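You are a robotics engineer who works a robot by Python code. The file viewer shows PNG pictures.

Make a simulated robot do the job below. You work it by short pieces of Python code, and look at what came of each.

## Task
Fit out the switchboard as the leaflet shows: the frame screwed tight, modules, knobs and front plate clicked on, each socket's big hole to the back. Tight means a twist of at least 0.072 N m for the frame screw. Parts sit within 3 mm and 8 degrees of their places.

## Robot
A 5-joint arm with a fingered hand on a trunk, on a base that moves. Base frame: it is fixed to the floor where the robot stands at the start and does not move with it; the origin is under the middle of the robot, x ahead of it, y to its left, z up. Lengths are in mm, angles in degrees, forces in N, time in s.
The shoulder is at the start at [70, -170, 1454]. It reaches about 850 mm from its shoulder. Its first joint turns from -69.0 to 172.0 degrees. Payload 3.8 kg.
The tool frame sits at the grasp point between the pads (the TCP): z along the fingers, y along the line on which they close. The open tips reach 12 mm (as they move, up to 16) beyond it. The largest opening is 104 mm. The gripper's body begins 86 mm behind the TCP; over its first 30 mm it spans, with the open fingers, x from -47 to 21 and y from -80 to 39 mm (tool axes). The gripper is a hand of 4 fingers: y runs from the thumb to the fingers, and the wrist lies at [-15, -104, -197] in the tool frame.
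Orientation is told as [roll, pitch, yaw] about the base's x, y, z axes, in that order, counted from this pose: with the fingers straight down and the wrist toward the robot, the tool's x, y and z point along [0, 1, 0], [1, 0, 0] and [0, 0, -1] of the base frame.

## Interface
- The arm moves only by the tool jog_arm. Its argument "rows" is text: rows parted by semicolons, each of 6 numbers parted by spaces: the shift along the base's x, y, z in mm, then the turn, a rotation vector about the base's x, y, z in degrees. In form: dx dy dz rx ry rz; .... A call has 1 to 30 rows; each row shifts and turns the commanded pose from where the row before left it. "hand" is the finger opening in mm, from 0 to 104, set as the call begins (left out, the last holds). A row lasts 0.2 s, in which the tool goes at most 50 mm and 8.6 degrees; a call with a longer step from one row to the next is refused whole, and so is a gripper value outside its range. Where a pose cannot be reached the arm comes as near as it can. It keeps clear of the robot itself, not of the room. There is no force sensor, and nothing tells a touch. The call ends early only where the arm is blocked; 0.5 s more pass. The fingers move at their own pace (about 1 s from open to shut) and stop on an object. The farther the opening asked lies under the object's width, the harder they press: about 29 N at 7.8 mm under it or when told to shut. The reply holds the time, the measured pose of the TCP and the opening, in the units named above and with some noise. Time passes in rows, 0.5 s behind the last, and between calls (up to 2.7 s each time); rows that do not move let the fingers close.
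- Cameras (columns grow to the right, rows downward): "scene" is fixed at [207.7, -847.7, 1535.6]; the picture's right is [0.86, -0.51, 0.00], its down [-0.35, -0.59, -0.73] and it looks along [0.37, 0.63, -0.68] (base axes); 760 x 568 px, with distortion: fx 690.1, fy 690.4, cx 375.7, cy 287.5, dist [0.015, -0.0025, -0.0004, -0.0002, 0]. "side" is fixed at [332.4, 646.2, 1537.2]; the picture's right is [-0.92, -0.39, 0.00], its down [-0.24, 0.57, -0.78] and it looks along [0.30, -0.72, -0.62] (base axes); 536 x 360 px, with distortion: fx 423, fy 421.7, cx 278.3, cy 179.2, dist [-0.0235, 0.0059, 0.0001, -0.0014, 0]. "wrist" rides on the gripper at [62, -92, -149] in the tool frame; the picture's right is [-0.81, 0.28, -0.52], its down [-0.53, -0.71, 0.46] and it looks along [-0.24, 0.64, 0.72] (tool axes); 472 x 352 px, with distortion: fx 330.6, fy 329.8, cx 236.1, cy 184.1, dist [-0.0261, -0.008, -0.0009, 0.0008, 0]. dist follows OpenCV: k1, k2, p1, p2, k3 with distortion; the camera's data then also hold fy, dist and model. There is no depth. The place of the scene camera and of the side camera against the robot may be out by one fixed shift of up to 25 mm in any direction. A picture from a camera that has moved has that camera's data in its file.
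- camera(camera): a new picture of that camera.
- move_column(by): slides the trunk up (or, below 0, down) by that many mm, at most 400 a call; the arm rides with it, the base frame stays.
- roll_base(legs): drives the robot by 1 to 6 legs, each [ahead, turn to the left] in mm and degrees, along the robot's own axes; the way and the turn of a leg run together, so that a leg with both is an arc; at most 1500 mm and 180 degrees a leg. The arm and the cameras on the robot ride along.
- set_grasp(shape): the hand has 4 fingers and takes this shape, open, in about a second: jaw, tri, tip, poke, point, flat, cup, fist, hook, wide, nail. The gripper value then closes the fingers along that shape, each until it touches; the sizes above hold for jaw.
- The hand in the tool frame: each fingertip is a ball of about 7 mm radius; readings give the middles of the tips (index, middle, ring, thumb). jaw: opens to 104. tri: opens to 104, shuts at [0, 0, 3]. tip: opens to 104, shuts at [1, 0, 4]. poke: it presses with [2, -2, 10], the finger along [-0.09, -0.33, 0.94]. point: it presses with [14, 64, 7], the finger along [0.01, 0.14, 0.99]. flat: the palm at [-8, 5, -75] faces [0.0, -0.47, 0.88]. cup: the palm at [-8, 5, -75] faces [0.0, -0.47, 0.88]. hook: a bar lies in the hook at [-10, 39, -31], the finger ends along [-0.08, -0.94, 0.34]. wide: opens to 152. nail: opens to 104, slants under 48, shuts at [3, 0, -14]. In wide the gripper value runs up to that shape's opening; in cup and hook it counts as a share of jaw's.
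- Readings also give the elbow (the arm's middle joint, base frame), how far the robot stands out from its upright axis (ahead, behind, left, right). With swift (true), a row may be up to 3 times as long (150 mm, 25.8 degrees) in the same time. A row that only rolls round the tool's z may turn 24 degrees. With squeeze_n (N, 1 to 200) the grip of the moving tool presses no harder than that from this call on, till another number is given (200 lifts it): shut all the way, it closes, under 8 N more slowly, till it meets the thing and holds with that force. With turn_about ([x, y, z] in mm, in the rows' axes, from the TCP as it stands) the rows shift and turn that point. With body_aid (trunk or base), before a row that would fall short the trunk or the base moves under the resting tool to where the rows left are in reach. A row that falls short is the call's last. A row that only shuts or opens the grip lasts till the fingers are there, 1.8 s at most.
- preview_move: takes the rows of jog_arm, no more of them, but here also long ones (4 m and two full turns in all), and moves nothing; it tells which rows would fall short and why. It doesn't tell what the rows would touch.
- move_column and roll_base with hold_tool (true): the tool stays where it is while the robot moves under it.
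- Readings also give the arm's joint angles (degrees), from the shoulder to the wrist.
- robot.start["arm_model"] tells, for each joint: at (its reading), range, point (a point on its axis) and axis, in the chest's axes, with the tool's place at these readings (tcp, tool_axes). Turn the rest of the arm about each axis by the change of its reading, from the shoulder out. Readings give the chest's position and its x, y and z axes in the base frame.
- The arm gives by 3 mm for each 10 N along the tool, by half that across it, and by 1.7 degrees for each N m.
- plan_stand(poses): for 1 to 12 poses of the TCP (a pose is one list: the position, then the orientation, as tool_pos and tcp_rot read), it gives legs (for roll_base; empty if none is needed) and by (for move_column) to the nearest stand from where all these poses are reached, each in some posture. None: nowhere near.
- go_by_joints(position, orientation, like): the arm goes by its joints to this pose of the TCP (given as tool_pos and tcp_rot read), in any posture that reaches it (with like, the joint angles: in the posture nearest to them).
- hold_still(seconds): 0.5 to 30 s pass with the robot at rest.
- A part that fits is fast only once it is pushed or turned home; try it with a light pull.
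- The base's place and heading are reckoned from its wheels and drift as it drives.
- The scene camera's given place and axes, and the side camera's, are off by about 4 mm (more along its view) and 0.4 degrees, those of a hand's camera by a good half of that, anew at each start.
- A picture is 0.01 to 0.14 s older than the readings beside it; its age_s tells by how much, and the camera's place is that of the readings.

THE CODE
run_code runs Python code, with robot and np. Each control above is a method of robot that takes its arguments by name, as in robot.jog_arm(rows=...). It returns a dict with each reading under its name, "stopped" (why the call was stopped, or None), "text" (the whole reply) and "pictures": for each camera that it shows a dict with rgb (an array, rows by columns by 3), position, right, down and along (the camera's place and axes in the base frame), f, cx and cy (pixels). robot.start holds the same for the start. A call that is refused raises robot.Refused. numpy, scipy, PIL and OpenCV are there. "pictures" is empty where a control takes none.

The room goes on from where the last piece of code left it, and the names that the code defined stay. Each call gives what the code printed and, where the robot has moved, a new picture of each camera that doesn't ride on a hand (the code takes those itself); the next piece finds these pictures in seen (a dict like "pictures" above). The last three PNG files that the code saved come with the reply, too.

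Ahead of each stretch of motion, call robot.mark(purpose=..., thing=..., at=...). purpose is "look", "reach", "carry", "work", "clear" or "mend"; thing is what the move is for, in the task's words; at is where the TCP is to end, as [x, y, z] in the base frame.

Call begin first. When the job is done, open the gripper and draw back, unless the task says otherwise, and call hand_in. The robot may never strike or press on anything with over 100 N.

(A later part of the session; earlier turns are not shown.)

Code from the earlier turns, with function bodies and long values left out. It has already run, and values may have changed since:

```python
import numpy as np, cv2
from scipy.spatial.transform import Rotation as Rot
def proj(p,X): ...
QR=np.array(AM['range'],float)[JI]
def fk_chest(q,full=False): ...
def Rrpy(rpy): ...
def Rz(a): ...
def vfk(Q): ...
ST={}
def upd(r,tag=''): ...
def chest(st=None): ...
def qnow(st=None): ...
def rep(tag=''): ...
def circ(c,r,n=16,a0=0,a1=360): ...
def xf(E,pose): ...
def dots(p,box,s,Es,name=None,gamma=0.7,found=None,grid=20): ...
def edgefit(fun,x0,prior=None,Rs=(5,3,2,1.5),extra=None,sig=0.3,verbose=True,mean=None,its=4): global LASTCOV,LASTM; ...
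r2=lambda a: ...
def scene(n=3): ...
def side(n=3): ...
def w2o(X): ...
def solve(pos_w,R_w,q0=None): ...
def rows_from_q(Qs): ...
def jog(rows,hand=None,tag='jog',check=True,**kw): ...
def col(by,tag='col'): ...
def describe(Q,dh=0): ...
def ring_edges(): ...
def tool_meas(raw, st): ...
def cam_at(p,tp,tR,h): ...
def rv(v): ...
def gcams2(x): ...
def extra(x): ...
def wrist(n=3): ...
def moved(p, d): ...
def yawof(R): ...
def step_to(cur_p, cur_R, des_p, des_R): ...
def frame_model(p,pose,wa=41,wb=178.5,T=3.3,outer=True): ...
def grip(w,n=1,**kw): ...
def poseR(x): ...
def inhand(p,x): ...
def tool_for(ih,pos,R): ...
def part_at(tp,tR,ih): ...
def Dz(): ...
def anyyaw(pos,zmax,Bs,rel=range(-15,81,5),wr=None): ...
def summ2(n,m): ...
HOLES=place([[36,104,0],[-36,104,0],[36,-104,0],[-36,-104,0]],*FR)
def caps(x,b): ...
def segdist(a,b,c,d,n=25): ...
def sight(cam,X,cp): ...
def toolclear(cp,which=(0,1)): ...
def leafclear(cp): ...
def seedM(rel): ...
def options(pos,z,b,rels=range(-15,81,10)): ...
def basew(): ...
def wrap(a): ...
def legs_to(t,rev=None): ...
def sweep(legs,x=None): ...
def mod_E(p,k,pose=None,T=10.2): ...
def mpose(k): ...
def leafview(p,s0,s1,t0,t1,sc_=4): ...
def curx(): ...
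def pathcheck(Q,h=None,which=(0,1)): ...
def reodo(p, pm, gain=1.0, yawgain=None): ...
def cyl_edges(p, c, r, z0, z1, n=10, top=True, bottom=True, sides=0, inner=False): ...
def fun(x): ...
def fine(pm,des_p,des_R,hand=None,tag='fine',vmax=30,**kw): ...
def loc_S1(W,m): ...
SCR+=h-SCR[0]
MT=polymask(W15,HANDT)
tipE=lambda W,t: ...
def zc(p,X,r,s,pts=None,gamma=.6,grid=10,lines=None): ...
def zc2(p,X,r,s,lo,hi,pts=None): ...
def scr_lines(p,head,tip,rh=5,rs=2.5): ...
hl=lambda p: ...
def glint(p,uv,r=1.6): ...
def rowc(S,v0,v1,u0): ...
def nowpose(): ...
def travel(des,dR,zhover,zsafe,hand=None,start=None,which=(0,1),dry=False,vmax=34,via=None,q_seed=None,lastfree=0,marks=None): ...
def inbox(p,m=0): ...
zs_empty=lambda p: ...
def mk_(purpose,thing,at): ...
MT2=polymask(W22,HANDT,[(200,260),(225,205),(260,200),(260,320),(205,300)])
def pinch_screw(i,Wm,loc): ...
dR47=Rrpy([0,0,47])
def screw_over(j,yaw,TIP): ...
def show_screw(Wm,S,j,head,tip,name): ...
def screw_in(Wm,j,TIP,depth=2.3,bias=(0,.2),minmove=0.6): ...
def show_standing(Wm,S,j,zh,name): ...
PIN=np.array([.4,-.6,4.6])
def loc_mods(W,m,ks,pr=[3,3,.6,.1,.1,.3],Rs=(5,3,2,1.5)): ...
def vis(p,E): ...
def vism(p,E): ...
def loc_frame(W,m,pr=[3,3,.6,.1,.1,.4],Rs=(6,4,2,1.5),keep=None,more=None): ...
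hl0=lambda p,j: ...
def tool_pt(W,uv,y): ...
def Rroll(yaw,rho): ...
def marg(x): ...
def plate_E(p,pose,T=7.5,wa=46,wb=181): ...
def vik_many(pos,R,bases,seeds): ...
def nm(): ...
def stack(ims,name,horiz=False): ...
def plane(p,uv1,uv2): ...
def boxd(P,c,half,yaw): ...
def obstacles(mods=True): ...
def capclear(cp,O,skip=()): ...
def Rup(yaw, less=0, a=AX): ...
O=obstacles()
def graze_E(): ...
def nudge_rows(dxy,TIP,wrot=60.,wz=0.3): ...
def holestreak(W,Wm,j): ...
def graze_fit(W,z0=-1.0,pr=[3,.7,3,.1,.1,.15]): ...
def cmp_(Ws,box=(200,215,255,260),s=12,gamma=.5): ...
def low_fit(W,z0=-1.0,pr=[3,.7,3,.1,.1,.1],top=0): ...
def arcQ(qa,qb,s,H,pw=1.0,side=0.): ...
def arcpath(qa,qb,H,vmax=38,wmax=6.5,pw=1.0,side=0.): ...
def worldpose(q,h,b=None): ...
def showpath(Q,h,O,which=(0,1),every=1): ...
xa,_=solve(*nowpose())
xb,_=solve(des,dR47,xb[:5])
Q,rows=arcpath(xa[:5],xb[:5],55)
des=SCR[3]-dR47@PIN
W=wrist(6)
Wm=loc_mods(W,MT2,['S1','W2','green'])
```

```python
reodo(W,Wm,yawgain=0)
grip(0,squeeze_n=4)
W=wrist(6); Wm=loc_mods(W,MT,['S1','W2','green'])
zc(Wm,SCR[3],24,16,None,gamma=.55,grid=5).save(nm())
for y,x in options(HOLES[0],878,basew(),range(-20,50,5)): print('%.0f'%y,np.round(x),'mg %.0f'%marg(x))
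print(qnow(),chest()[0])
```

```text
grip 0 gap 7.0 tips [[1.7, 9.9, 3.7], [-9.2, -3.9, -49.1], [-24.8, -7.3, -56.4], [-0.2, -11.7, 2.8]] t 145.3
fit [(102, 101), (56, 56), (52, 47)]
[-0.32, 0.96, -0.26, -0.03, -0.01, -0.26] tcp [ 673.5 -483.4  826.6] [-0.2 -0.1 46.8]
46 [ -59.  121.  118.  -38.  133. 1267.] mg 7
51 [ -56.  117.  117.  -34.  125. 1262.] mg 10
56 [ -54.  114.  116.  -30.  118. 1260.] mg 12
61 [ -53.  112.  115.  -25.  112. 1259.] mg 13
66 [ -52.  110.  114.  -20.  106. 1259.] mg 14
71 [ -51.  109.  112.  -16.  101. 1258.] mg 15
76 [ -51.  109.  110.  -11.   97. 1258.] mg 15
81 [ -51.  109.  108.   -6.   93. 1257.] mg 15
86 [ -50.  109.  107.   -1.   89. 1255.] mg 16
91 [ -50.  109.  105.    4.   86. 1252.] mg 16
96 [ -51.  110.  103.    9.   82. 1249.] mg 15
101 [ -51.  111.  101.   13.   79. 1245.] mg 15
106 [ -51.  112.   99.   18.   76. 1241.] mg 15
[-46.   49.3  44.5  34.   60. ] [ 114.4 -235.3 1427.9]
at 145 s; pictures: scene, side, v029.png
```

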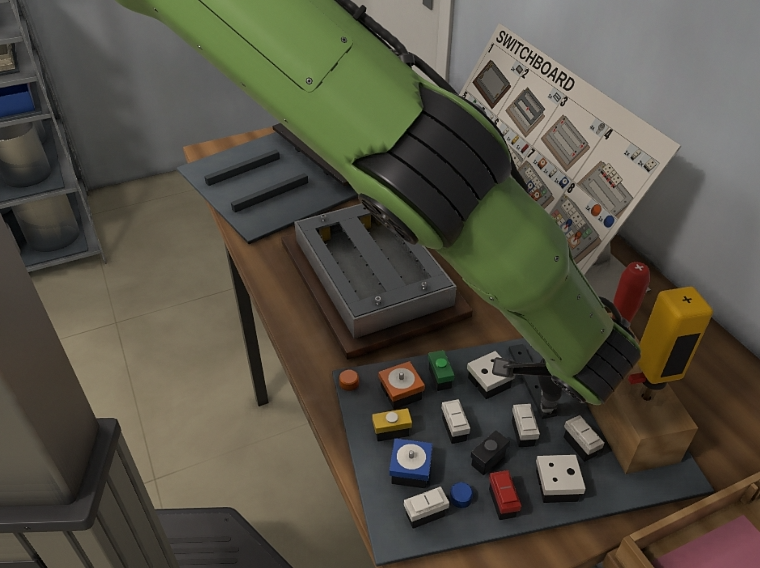

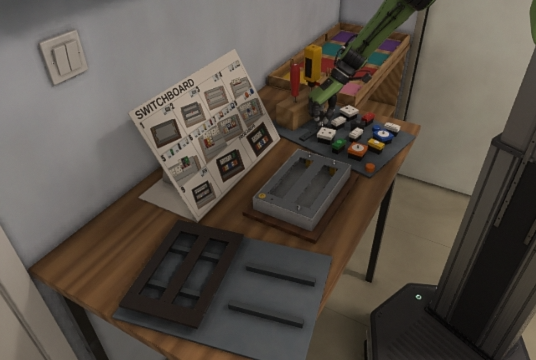

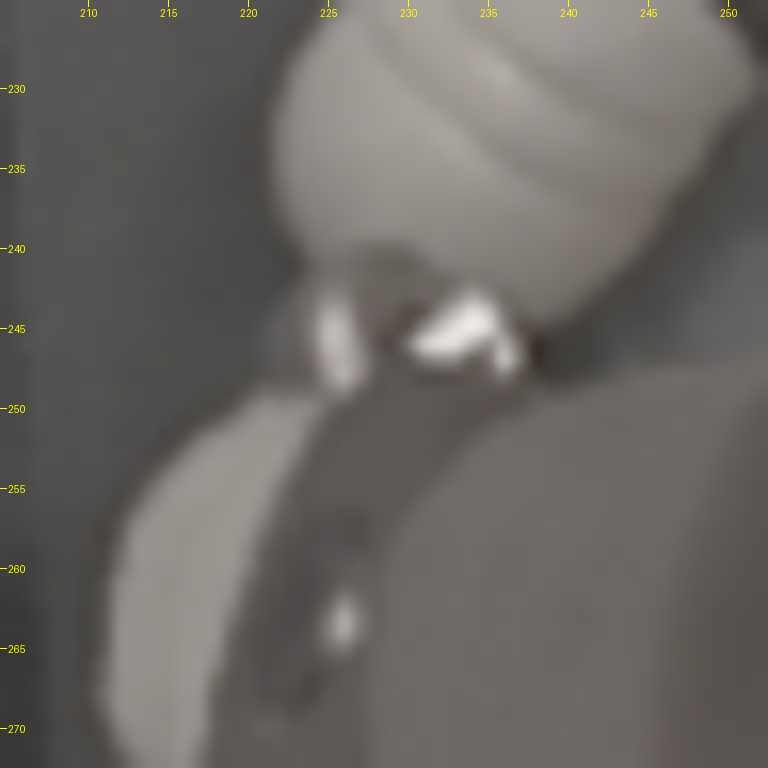

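```python
TIP=np.array([0.3,0.0,20.7]); dR=Rrpy([0,0,80]); des=HOLES[0]+[0,0,3]-dR@TIP
xa,_=solve(Wm['tp'],Wm['tR']); xb,e=solve(des,dR,[-51,109,108,-6,93]); up=22
Q,rows=arcpath(xa[:5],xb[:5],10,vmax=36); showpath(Q,xa[5]+up,O,every=2)
robot.mark(**mk_('carry','frame screw',des-[0,0,5]))
col(up); W=wrist(3); im0=zc(W,tipE(W,[[0,0,10]])[0],24,12,None,gamma=.55,grid=5); print(ST['finger_gap'])
assert ST['finger_gap']>5
r=jog(rows); rep('high')
W=wrist(6); S=scene(16); Dn=side(16); hd,tp=tipE(W,[[.3,0,4.8],TIP])
stack([im0,zc(W,tipE(W,[[0,0,10]])[0],24,12,None,gamma=.55,grid=5),zc(S,tp,12,20,[tp],gamma=.7,grid=5),zc(Dn,tp,10,20,[tp],gamma=.7,grid=5)],nm(),True)
```

```text
0 [ 673. -483.  849.] tilt 0 [-46.  49.  45.  34.  60.] 14 thumb W2 leaf 118 tool 18
2 [ 680. -458.  865.] tilt 2 [-49.  52.  51.  33.  62.] 29 thumb W2 leaf 103 tool 20
4 [ 688. -421.  886.] tilt 4 [-52.  57.  58.  31.  66.] 46 thumb S1 leaf 92 tool 30
6 [ 695. -374.  910.] tilt 6 [-55.  64.  65.  29.  70.] 71 thumb S1 leaf 96 tool 40
8 [ 702. -316.  936.] tilt 8 [-56.  71.  73.  26.  74.] 83 fing box leaf 107 tool 81
10 [ 705. -252.  962.] tilt 9 [-56.  78.  80.  22.  78.] 104 thumb box leaf 124 tool 134
12 [ 700. -190.  988.] tilt 8 [-54.  85.  88.  15.  81.] 128 fing box leaf 148 tool 190
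14 [ 690. -140. 1012.] tilt 6 [-52.  90.  95.   7.  84.] 151 fing box leaf 176 tool 245
16 [ 678. -103. 1033.] tilt 4 [-51.  96. 101.   1.  87.] 173 fing box leaf 201 tool 292
18 [ 668.  -77. 1052.] tilt 2 [-51. 101. 105.  -3.  90.] 191 fing box leaf 222 tool 329
20 [ 661.  -57. 1066.] tilt 1 [-51. 106. 108.  -6.  93.] 205 fing box leaf 238 tool 359
21 [ 658.  -50. 1072.] tilt 0 [-51. 109. 109.  -7.  94.] 211 fing box leaf 244 tool 370
6.9
PREVIEW would fall short: row 16 (row 16: the arm can't take that pose from this posture; short by 20.0 mm and 1.0 degrees; another posture of the arm reaches the last pose; with body_aid the robot looks for a place from which the rows are in reach)
fingertips at the last pose, as now bent (base frame): [[656.0, -33.0, 1069.0], [664.0, -46.0, 1128.0], [680.0, -52.0, 1136.0], [654.0, -52.0, 1070.0]]
high t 150.9 tcp [656.7, -40.1, 1072.1] [0.2, 0.0, 80.3] gap 6.9 q [-50.6 109.  108.4  -6.4  94.2] h 1449.7 base [ 113.3 -234.2   61.5] model err [ 1.4 -0.2  0.1] [0.04, 0.05, -0.1]
at 151 s; pictures: scene, side, v030.png
```

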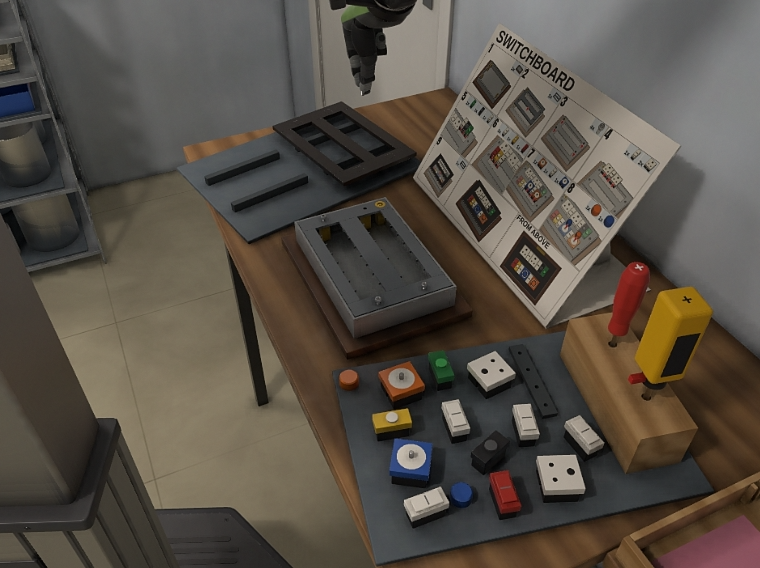

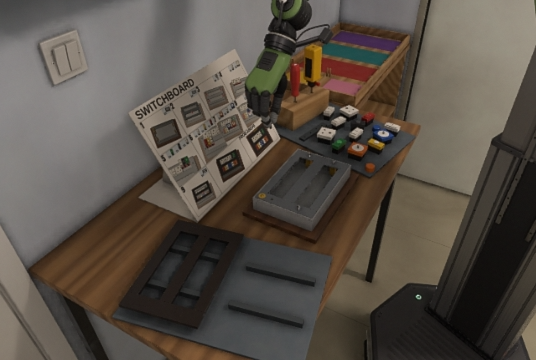

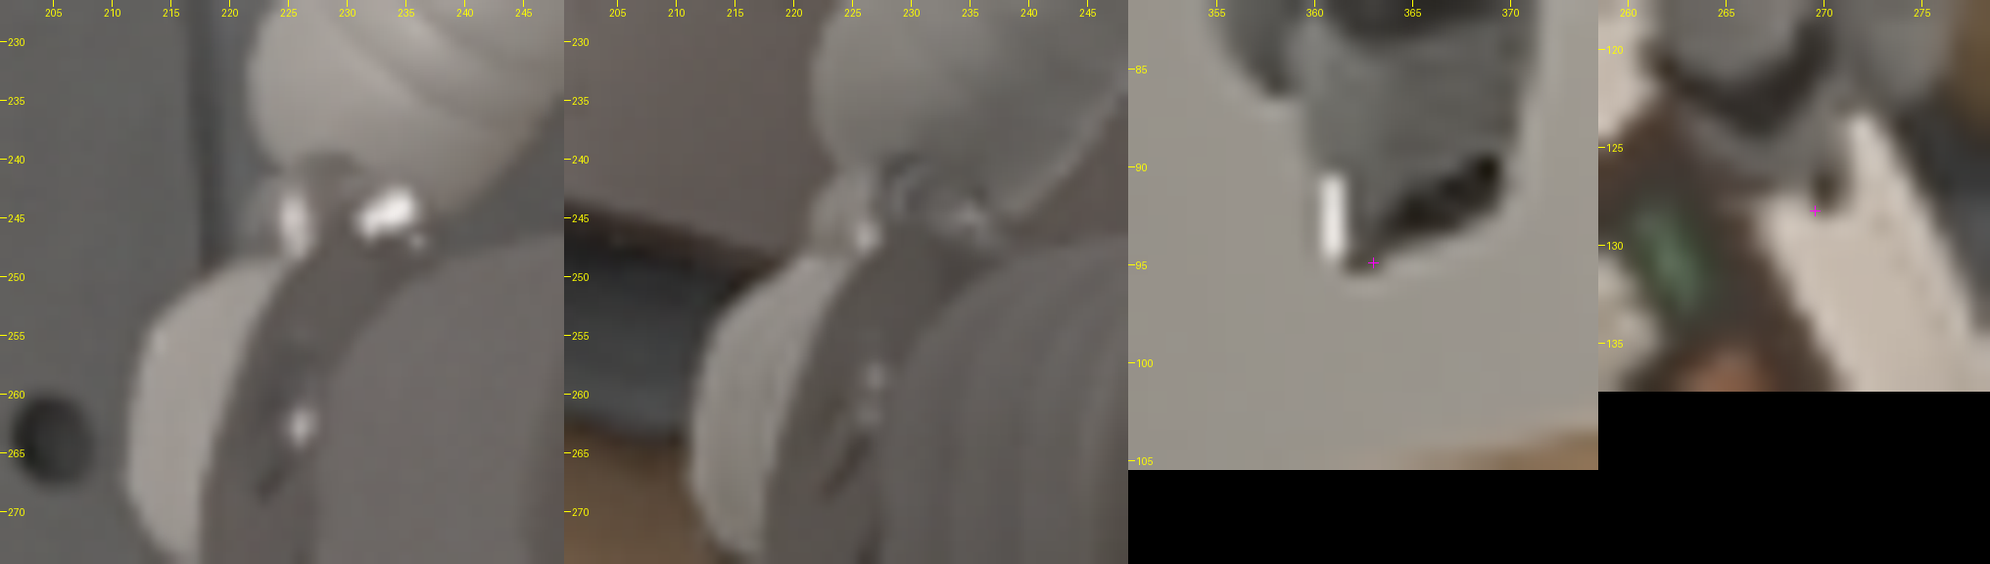

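```python
W=wrist(8); Wm=loc_frame(W,MT,pr=[2,2,.6,.06,.06,.15])
g=np.asarray(S['rgb']).mean(2); print(np.round(g[88:98,358:368]).astype(int))
g=np.asarray(Dn['rgb']).mean(2); print(np.round(g[123:131,266:274]).astype(int))
for ww in (W,Wm):
    hd,tp=tipE(ww,[[.3,0.5,4.8],TIP]); print(r2(proj(S,tp)),r2(proj(S,hd)),r2(proj(Dn,tp)),r2(proj(Dn,hd)))
stack([dots(Wm,(0,0,472,352),2,Wm['E']),zc(S,tp,8,30,None,lines=scr_lines(S,hd,tp,4.7,2.3),gamma=.7,grid=5),zc(Dn,tp,8,30,None,lines=scr_lines(Dn,hd,tp,4.7,2.3),gamma=.7,grid=5)],nm(),True)
Shigh,Dhigh,Whigh=S,Dn,Wm
```

```text
fit [(60, 40), (76, 76), (22, 9)]
[-0.43, 0.22, 0.13, 0.01, 0.02, -0.03] tcp [ 658.8  -47.8 1072.2] [ 0.2  0.1 80. ]
[[120 110  78  72  73  68  61  58  60  59]
 [118 112  81  71  71  65  55  54  56  60]
 [117 120  94  74  62  64  61  59  61  59]
 [117 118 115 185  62  62  59  43  34  16]
 [117 116 108 208  62  62  41  16  20  24]
 [117 116 110 218  60  46  24  17  22  31]
 [117 117 111 208  71  42  46  65  86 114]
 [117 117 115 128  51  56 110 129 125 123]
 [117 117 117 118 120 123 122 120 118 118]
 [116 117 117 117 117 118 117 117 118 118]]
[[ 23  24  25  48  76  66  78  55]
 [ 29  27  44  69  78 106 169  87]
 [ 58  54  65  72  73  98 169 148]
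 [ 59  64  65  68  55  79 161 168]
 [ 42  50  76  77  33  70 149 163]
 [ 63 101 142 127  60 102 159 162]
 [ 47 114 172 169 151 163 163 146]
 [ 44  94 160 166 163 163 162 160]]
[[363.02, 94.93]] [[362.74, 84.37]] [[269.56, 128.3]] [[269.29, 121.89]]
[[362.67, 94.86]] [[362.4, 84.29]] [[269.7, 128.34]] [[269.44, 121.93]]
at 151 s; pictures: v031.png
```

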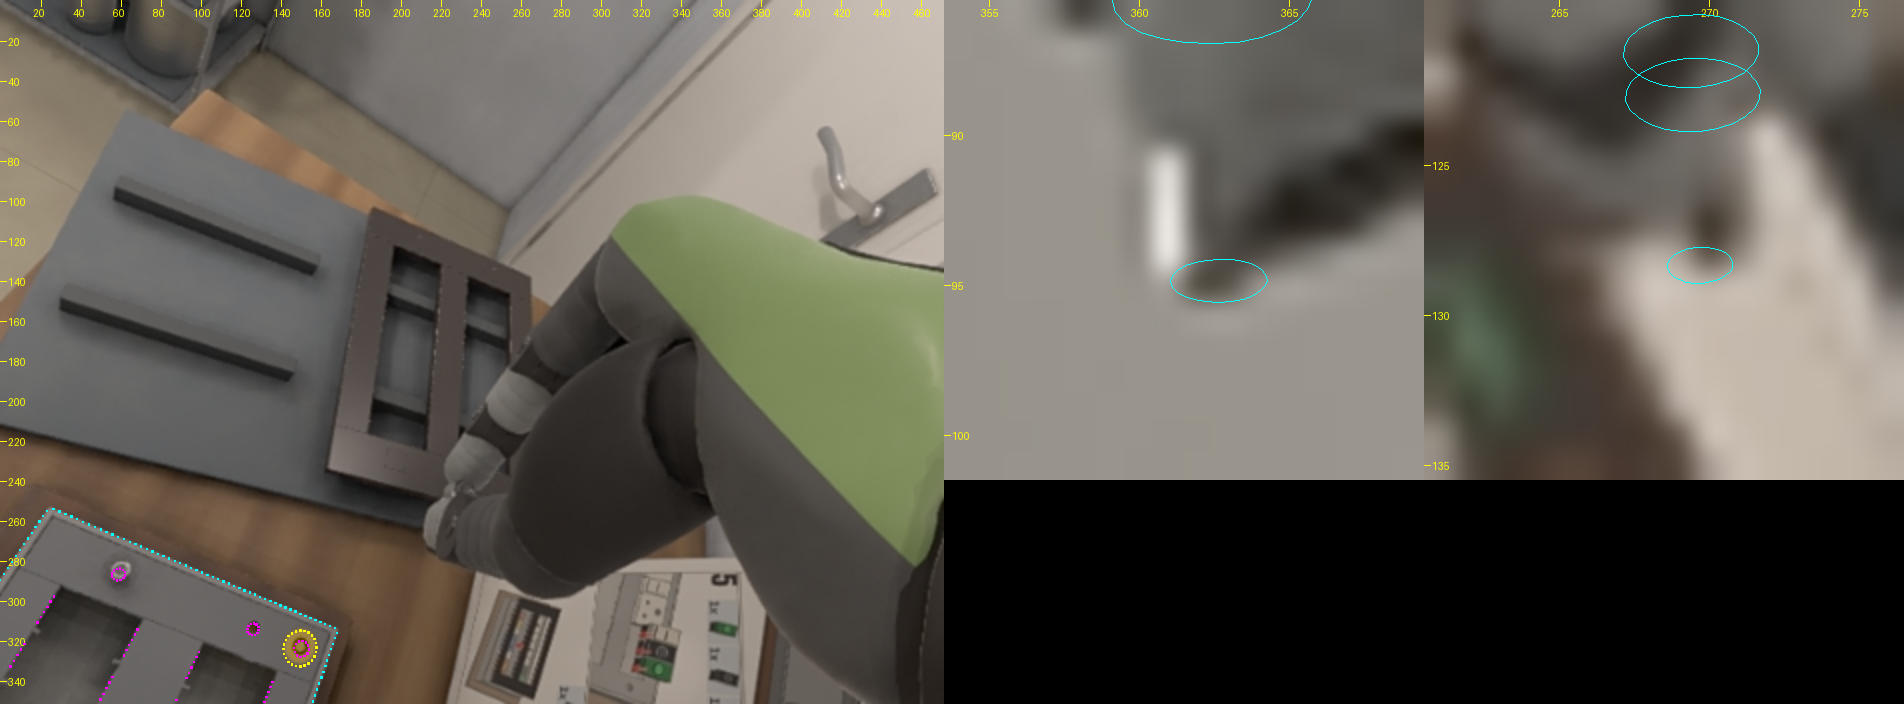

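```python
TIP=np.array([0.9,-0.2,20.5]); des=HOLES[0]+[0,0,4]-Wm['tR']@TIP; print(des-Wm['tp'])
dh=fine(Wm,des,Wm['tR'])
col(dh); rep('hover')
W=wrist(8); S=scene(30); Dn=side(30); Wm=loc_frame(W,MT); hd,tp=tipE(Wm,[[.3,0.1,4.7],TIP]); print('tip-hole',r2(tp-HOLES[0]))
hl=lambda p:[proj(p,circ(HOLES[0],3,24)[:,:3])]
stack([zc(Wm,tp,22,11,None,lines=hl(Wm)+scr_lines(Wm,hd,tp,4.7,2.3),gamma=.55,grid=5),zc2(S,tp,8,24,15,110),zc(S,tp,8,24,None,lines=hl(S)+scr_lines(S,hd,tp,4.7,2.3),gamma=.7,grid=5),zc2(Dn,tp,7,26,20,100),zc(Dn,tp,7,26,None,lines=hl(Dn)+scr_lines(Dn,hd,tp,4.7,2.3),gamma=.7,grid=5)],nm(),True)
print(r2(proj(S,tp)),r2(proj(S,HOLES[0])),r2(proj(Dn,tp)),r2(proj(Dn,HOLES[0])))
u,v=proj(S,tp)[0].round().astype(int); print('S cols from',u-5,'rows from',v-6); print(np.round(np.asarray(S['rgb']).mean(2)[v-6:v+6,u-5:u+6]).astype(int))
u,v=proj(Dn,tp)[0].round().astype(int); print('D cols from',u-4,'rows from',v-5); print(np.round(np.asarray(Dn['rgb']).mean(2)[v-5:v+5,u-4:u+5]).astype(int))
```

```text
[  -0.3   -1.8 -194.6]
rows [[-0.25, -1.8, -1.57, -0.0, 0.0, 0.0]] dh -193.0
hover t 154.1 tcp [655.3, -42.5, 877.3] [0.2, -0.1, 80.4] gap 6.9 q [-50.7 108.4 108.3  -6.3  93.6] h 1256.7 base [ 113.5 -234.8   61.5] model err [-0.3  0.4  0.2] [0.08, 0.02, -0.02] 
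fit [(47, 43), (54, 54), (0, 0)]
[0.08, -0.61, 0.51, 0.02, 0.06, -0.03] tcp [658.1 -50.6 877.7] [ 0.3 -0.  80.2]
tip-hole [-0.48, -0.95, 4.15]
[[364.84, 206.55]] [[364.84, 208.24]] [[271.76, 197.07]] [[271.43, 198.55]]
S cols from 360 rows from 201
[[ 42  42  41  91  81  79  65  56  56  52  55]
 [ 41  41  46  84  77  73  70  59  59  59  50]
 [ 55  59  72  76  74  71  65  57  54  55  58]
 [ 76  71  64  59  66  64  62  58  59  61  44]
 [ 60  57  57  61 155  95  58  61  50  30  27]
 [ 60  57  57  56 146  91  44  27  18  37  39]
 [ 58  56  54  40  45  75  26  28  37  39  39]
 [ 59  59  58  25   1   6  10  45  44  42  40]
 [ 58  58  56  51  41  45  42  47  46  44  40]
 [ 56  55  54  53  56  56  53  50  50  48  47]
 [ 58  56  56  53  57  55  54  49  50  52  53]
 [ 58  57  55  51  58  58  56  54  51  52  50]]
D cols from 268 rows from 192
[[ 73  78  61  28  28  46  66  68  61]
 [ 68  57  35  33  41  49  59  53  54]
 [ 39  27  28  60  74  65  54  48  54]
 [ 22  25  44  80  85  66  50  48  53]
 [ 31  47  70  93 107  55  41  46  51]
 [ 47  60  67  95 141  75  45  46  48]
 [ 43  46  48  48  60  43  45  49  49]
 [ 50  50  47  35  29  39  47  49  50]
 [ 53  53  52  48  44  47  49  50  51]
 [ 53  54  54  51  48  48  50  51  55]]
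at 154 s; pictures: scene, side, v032.png
```

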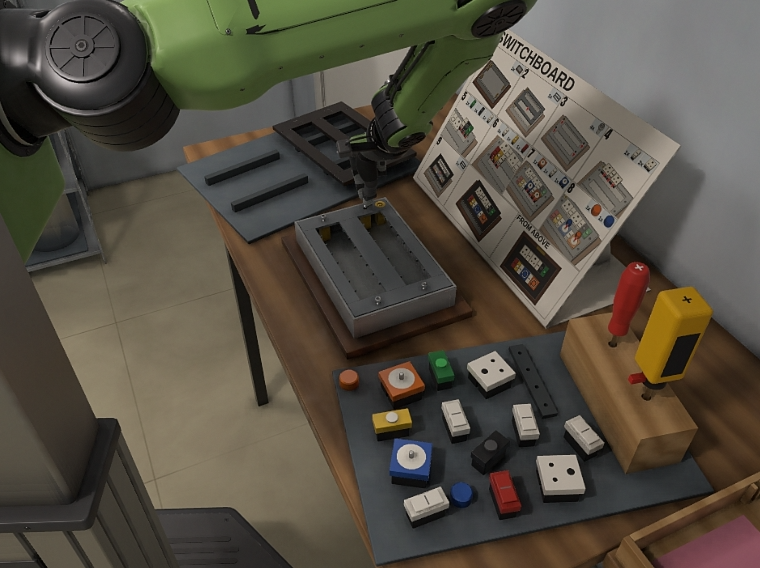

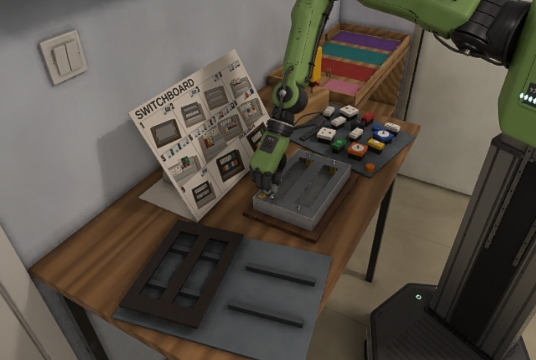

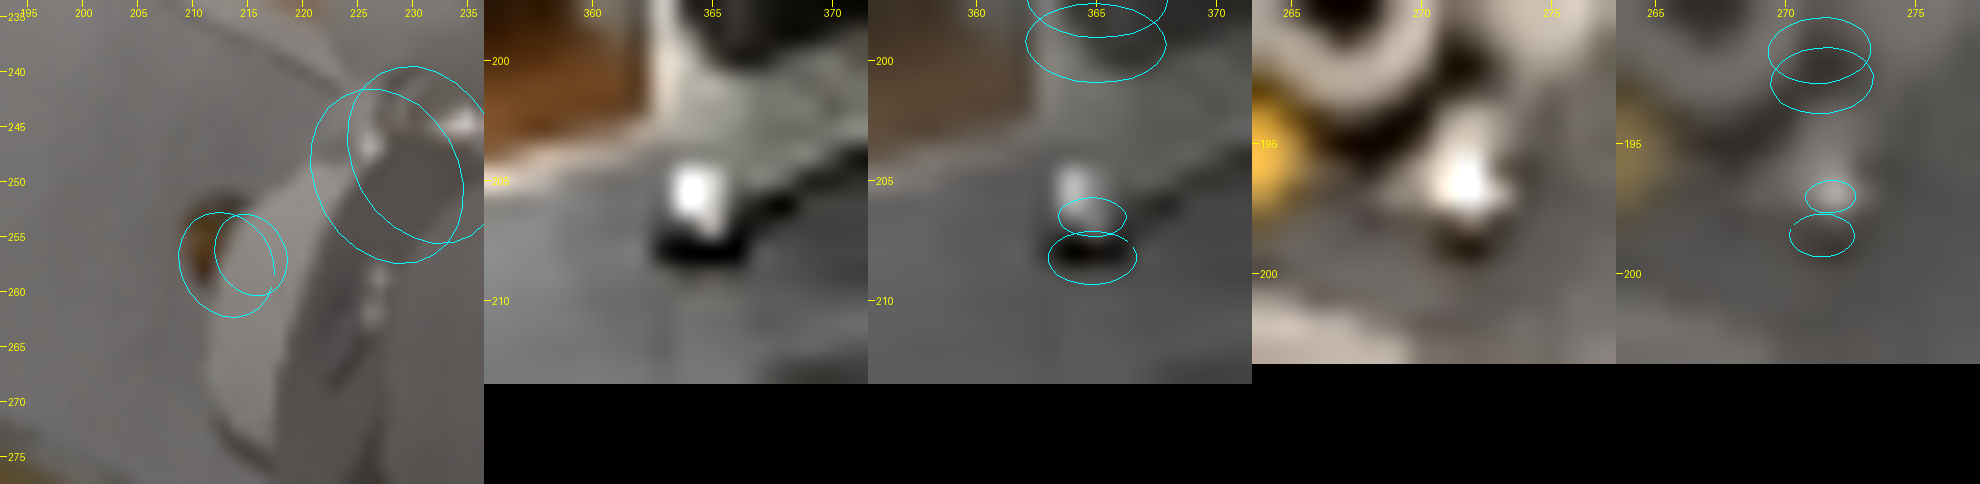

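```python
for ww,m in ((Whigh,None),(Wm,MT)):
    E=circ((0,0,0),2.95,40)
    d=edgefit(lambda d:[(ww,xf(E*[1+d[2]/2.95,1+d[2]/2.95,1,1,1,1],list(HOLES[0]+[d[0],d[1],0])+[0]),-1,m)],np.zeros(3),[2,2,.3],Rs=(2.5,2,1.5)); print(r2(d))
stack([zc(Whigh,HOLES[0],12,30,None,lines=hl(Whigh),gamma=.55,grid=5),zc(Wm,HOLES[0],12,30,None,lines=hl(Wm)+[proj(Wm,circ(HOLES[0]+[.1,.85,0],3,24)[:,:3])],gamma=.55,grid=5)],nm(),True)
```

```text
fit [(40, 40)]
[0.07, 1.01, 0.01]
fit [(0, 0)]
[0.0, 0.0, 0.0]
at 154 s; pictures: v033.png
```

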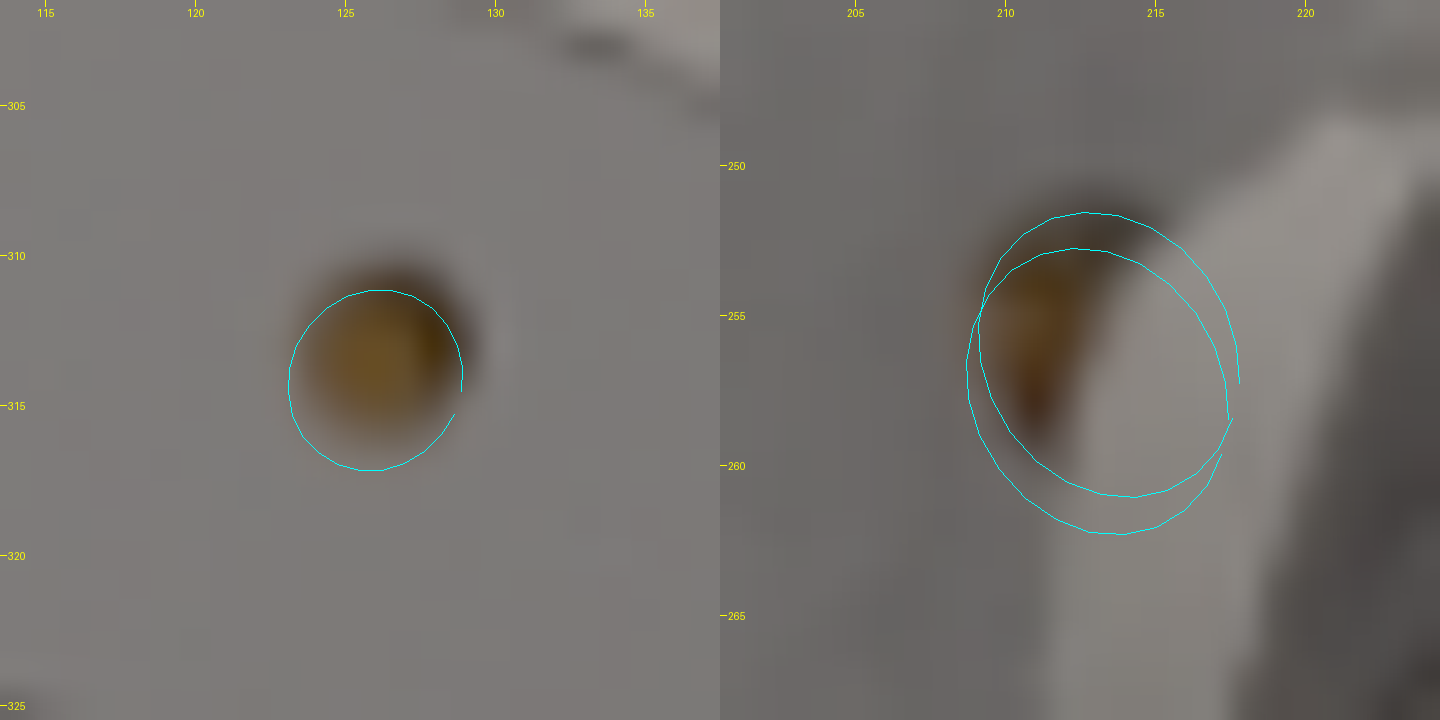

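```python
H0=HOLES[0]+[0.05,1.05,0]
rows,dq,dt=nudge_rows([0.4,1.45],TIP); jog(rows); rep('nudge')
def look0():
    global W,S,Dn,Wm,hd,tp
    W=wrist(8); S=scene(24); Dn=side(24); Wm=loc_frame(W,MT); hd,tp=tipE(Wm,[[.3,0.1,4.7],TIP]); print('tip-hole',r2(tp-H0))
    hl=lambda p:[proj(p,circ(H0,3,24)[:,:3])]
    stack([zc(Wm,tp+[0,0,6],22,14,None,lines=hl(Wm)+scr_lines(Wm,hd,tp,4.7,2.3),gamma=.55,grid=5),zc2(S,tp,8,22,15,110),zc(S,tp,8,22,None,lines=hl(S)+scr_lines(S,hd,tp,4.7,2.3),gamma=.7,grid=5),zc2(Dn,tp,7,22,20,100),zc(Dn,tp,7,22,None,lines=hl(Dn)+scr_lines(Dn,hd,tp,4.7,2.3),gamma=.7,grid=5)],nm(),True)
    print(r2(proj(S,tp)),r2(proj(S,H0)),r2(proj(Dn,tp)),r2(proj(Dn,H0)))
    u,v=proj(S,tp)[0].round().astype(int); print('S cols from',u-5,'rows from',v-4); print(np.round(np.asarray(S['rgb']).mean(2)[v-4:v+4,u-5:u+6]).astype(int))
    u,v=proj(Dn,tp)[0].round().astype(int); print('D cols from',u-4,'rows from',v-3); print(np.round(np.asarray(Dn['rgb']).mean(2)[v-3:v+4,u-4:u+5]).astype(int))
look0()
```

```text
nudge t 154.7 tcp [654.1, -41.1, 877.9] [0.2, -0.1, 80.3] gap 6.9 q [-50.5 108.8 108.4  -6.3  94. ] h 1256.9 base [ 113.8 -234.6   61.5] model err [-1.5 -0.9 -1.5] [-0.02, 0.01, -0.17] 
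fit [(47, 44), (53, 53), (0, 0)]
[0.31, -0.05, 0.96, 0.02, 0.1, 0.04] tcp [658.3 -48.5 879.4] [ 0.3 -0.  80.1]
tip-hole [-0.38, 0.1, 5.78]
[[364.26, 205.04]] [[364.55, 207.9]] [[271.34, 197.07]] [[271.23, 198.81]]
S cols from 359 rows from 201
[[ 42  40  37  71  79  74  69  57  53  47  46]
 [ 41  39  36  63  73  70  65  57  51  50  54]
 [ 48  53  57  70  82  90  58  56  54  48  37]
 [ 79  74  70  60 107 160  61  55  38  26  19]
 [ 68  60  55  52 104 203  61  32  12  25  35]
 [ 63  61  58  57  50  56  48  43  32  44  50]
 [ 60  59  55  58  44  33  34  46  44  49  50]
 [ 60  60  59  57  25   2   5  14  50  49  48]]
D cols from 267 rows from 194
[[43 35 26 32 67 76 69 52 49]
 [22 22 28 57 84 79 61 54 49]
 [35 31 53 70 92 89 44 41 46]
 [46 48 56 63 87 94 47 44 47]
 [50 43 47 48 47 46 40 46 48]
 [51 50 51 46 35 29 40 47 48]
 [54 53 52 50 46 44 46 48 50]]
at 155 s; pictures: scene, side, v034.png
```

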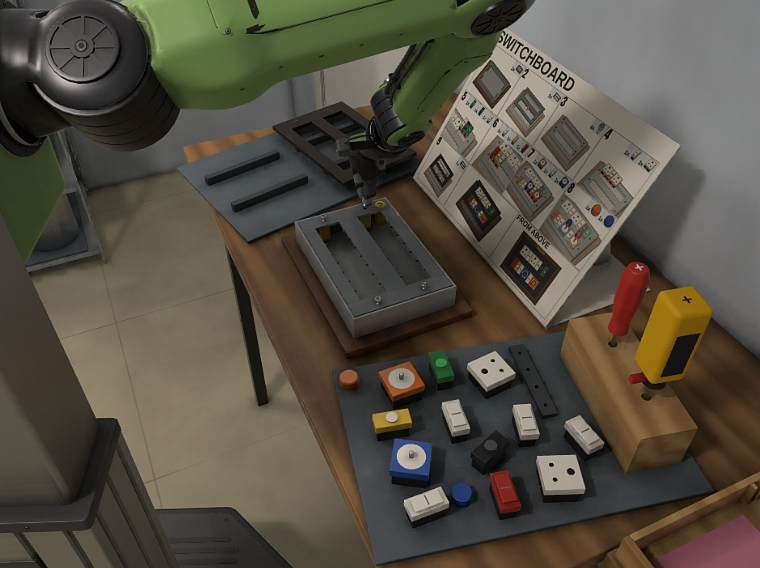

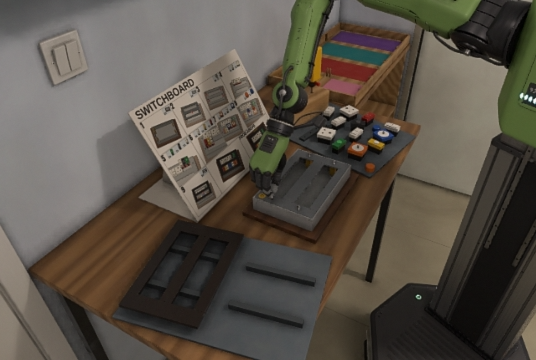

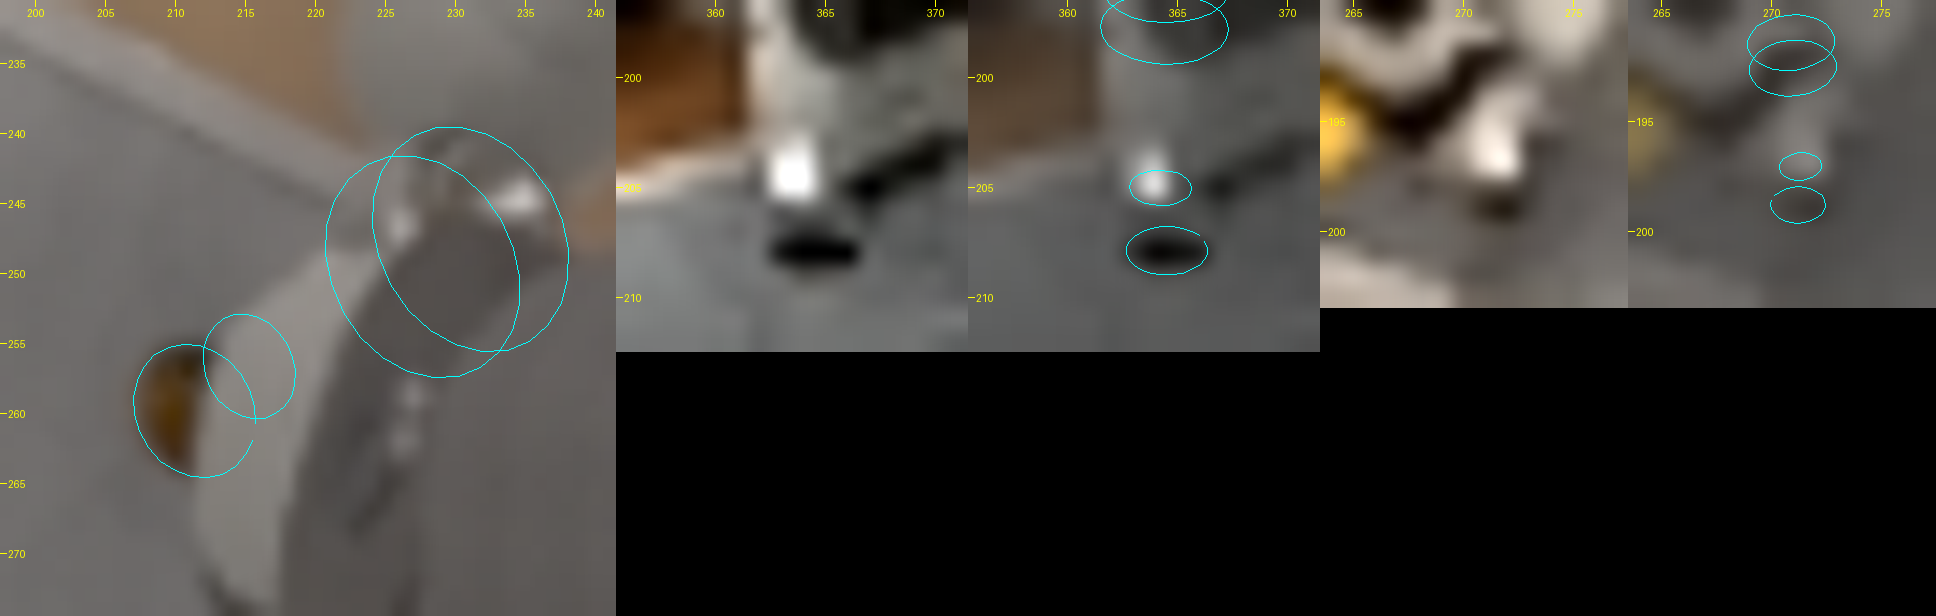

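```python
Wp=W; col(-7.0); rep('mouth'); print(ST['fingertips'])
look0(); stack(cmp_([Wp,W],box=(205,228,245,268),s=16),nm(),True)
```

```text
mouth t 155.3 tcp [657.0, -41.5, 870.8] [0.3, -0.1, 80.3] gap 6.9 q [-50.6 108.7 108.4  -6.3  94. ] h 1250.0 base [ 114.  -234.6   61.5] model err [ 1.7 -0.4 -0.7] [0.06, -0.01, -0.09] 
[[1.7, 9.9, 3.7], [-8.0, -3.1, -55.3], [-25.7, -5.6, -63.1], [-0.1, -10.7, 3.2]]
fit [(46, 43), (53, 53), (0, 0)]
[-0.9, -0.2, 0.85, 0.03, 0.07, 0.02] tcp [658.3 -49.1 871.4] [ 0.4 -0.  80.1]
tip-hole [-0.31, -0.49, -2.23]
[[364.55, 209.22]] [[364.55, 207.9]] [[271.44, 199.42]] [[271.23, 198.81]]
S cols from 360 rows from 205
[[ 49  44  46  79  76  71  65  56  55  56  63]
 [ 51  48  46  64  72  68  60  58  57  56  56]
 [ 50  46  44  49  87  64  60  57  50  33  17]
 [ 51  49  44  56 117  58  53  39  30  26  34]
 [ 53  50  49  43  46  36  40  29  35  40  43]
 [ 52  49  46  44  43  41  44  43  42  43  44]
 [ 52  50  49  48  47  43  46  48  46  43  43]
 [ 53  51  48  48  51  48  49  52  49  46  43]]
D cols from 267 rows from 196
[[49 34 27 29 57 55 36 36 41]
 [21 21 23 48 77 67 41 42 45]
 [30 33 43 65 80 77 44 43 45]
 [34 43 58 61 65 65 42 44 46]
 [41 42 40 41 41 44 42 46 47]
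 [44 45 43 38 38 41 43 45 46]
 [65 56 51 40 38 42 45 46 46]]
at 155 s; pictures: scene, side, v035.png, v036.png
```

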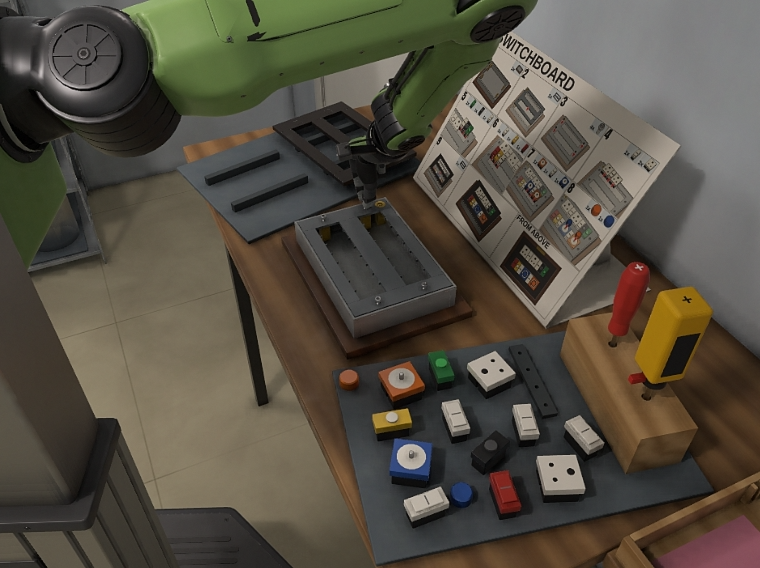

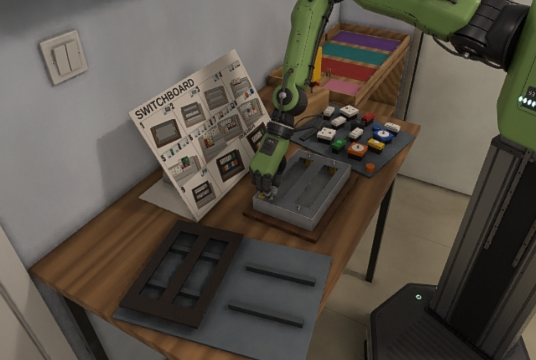

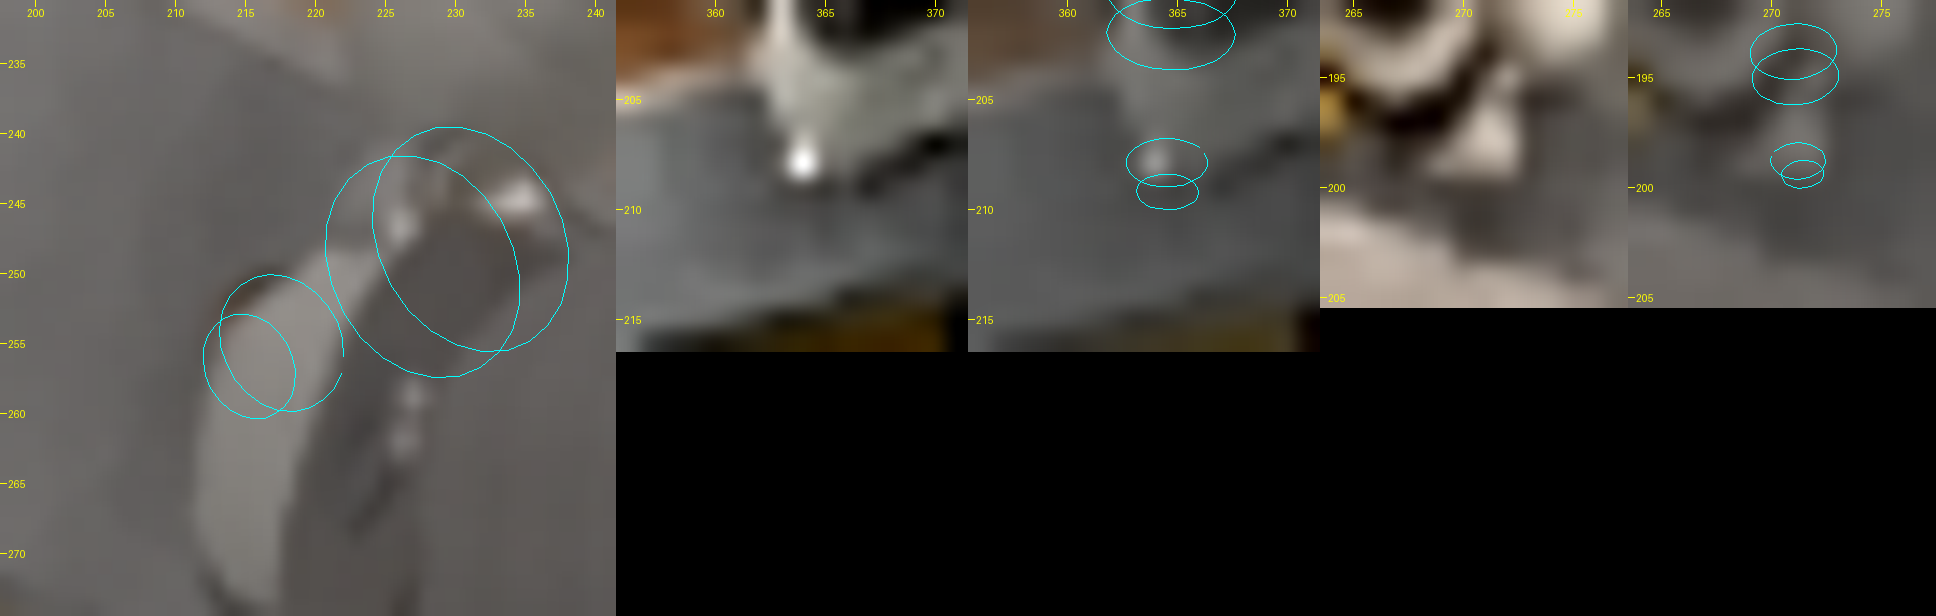

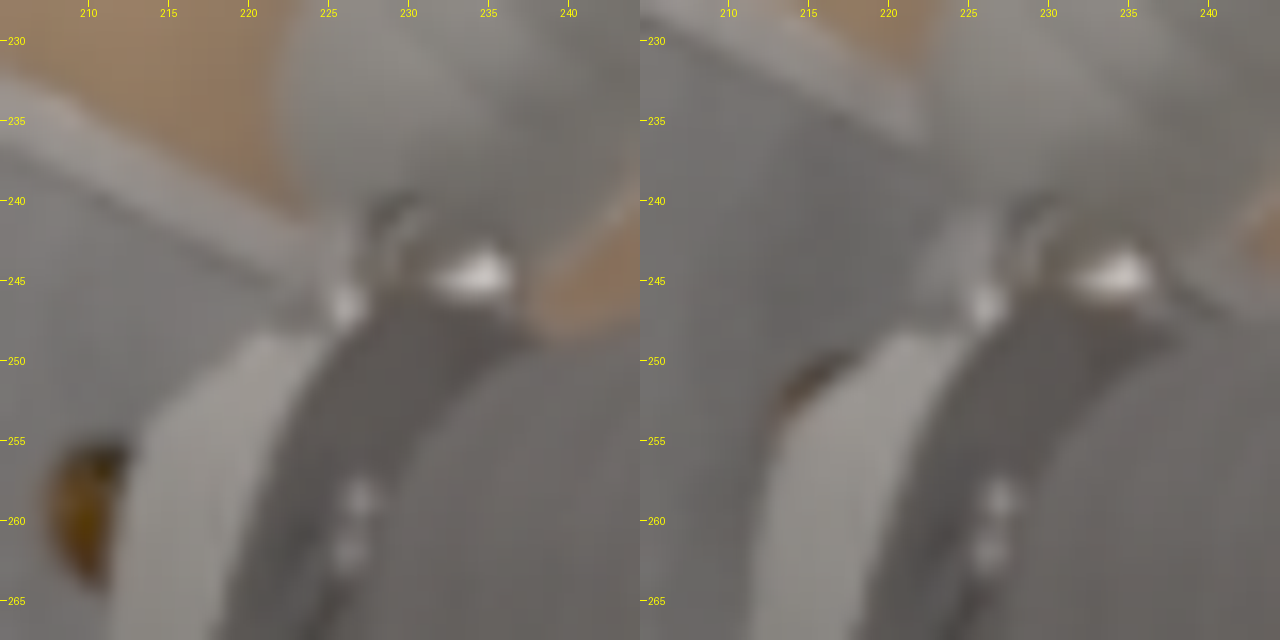

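```python
robot.mark(**mk_('clear','frame screw',Wm['tp']+[0,0,30]))
reodo(W,Wm,yawgain=0.5)
grip(19,squeeze_n=200)
W=wrist(8); S=scene(12); Dn=side(8); Wm=loc_frame(W,MT2)
hd=H0+[0,0,6.3]
stack([zc(Wm,hd,25,12,None,gamma=.55,grid=5),zc(Wm,hd,25,12,None,gamma=.55,grid=5,lines=scr_lines(Wm,hd,H0,4.7,3)),zc(S,hd,12,23,grid=5)],nm(),True)
```

```text
grip 19 gap 18.6 tips [[0.0, 15.6, 3.7], [-8.7, -4.0, -48.0], [-24.4, -7.6, -55.6], [-0.1, -16.8, 2.7]] t 156.8
fit [(43, 42), (51, 51), (0, 0)]
[1.16, -0.12, 1.14, 0.02, 0.13, 0.03] tcp [658.4 -48.9 871.8] [ 0.4  0.  80.1]
at 157 s; pictures: scene, side, v037.png
```

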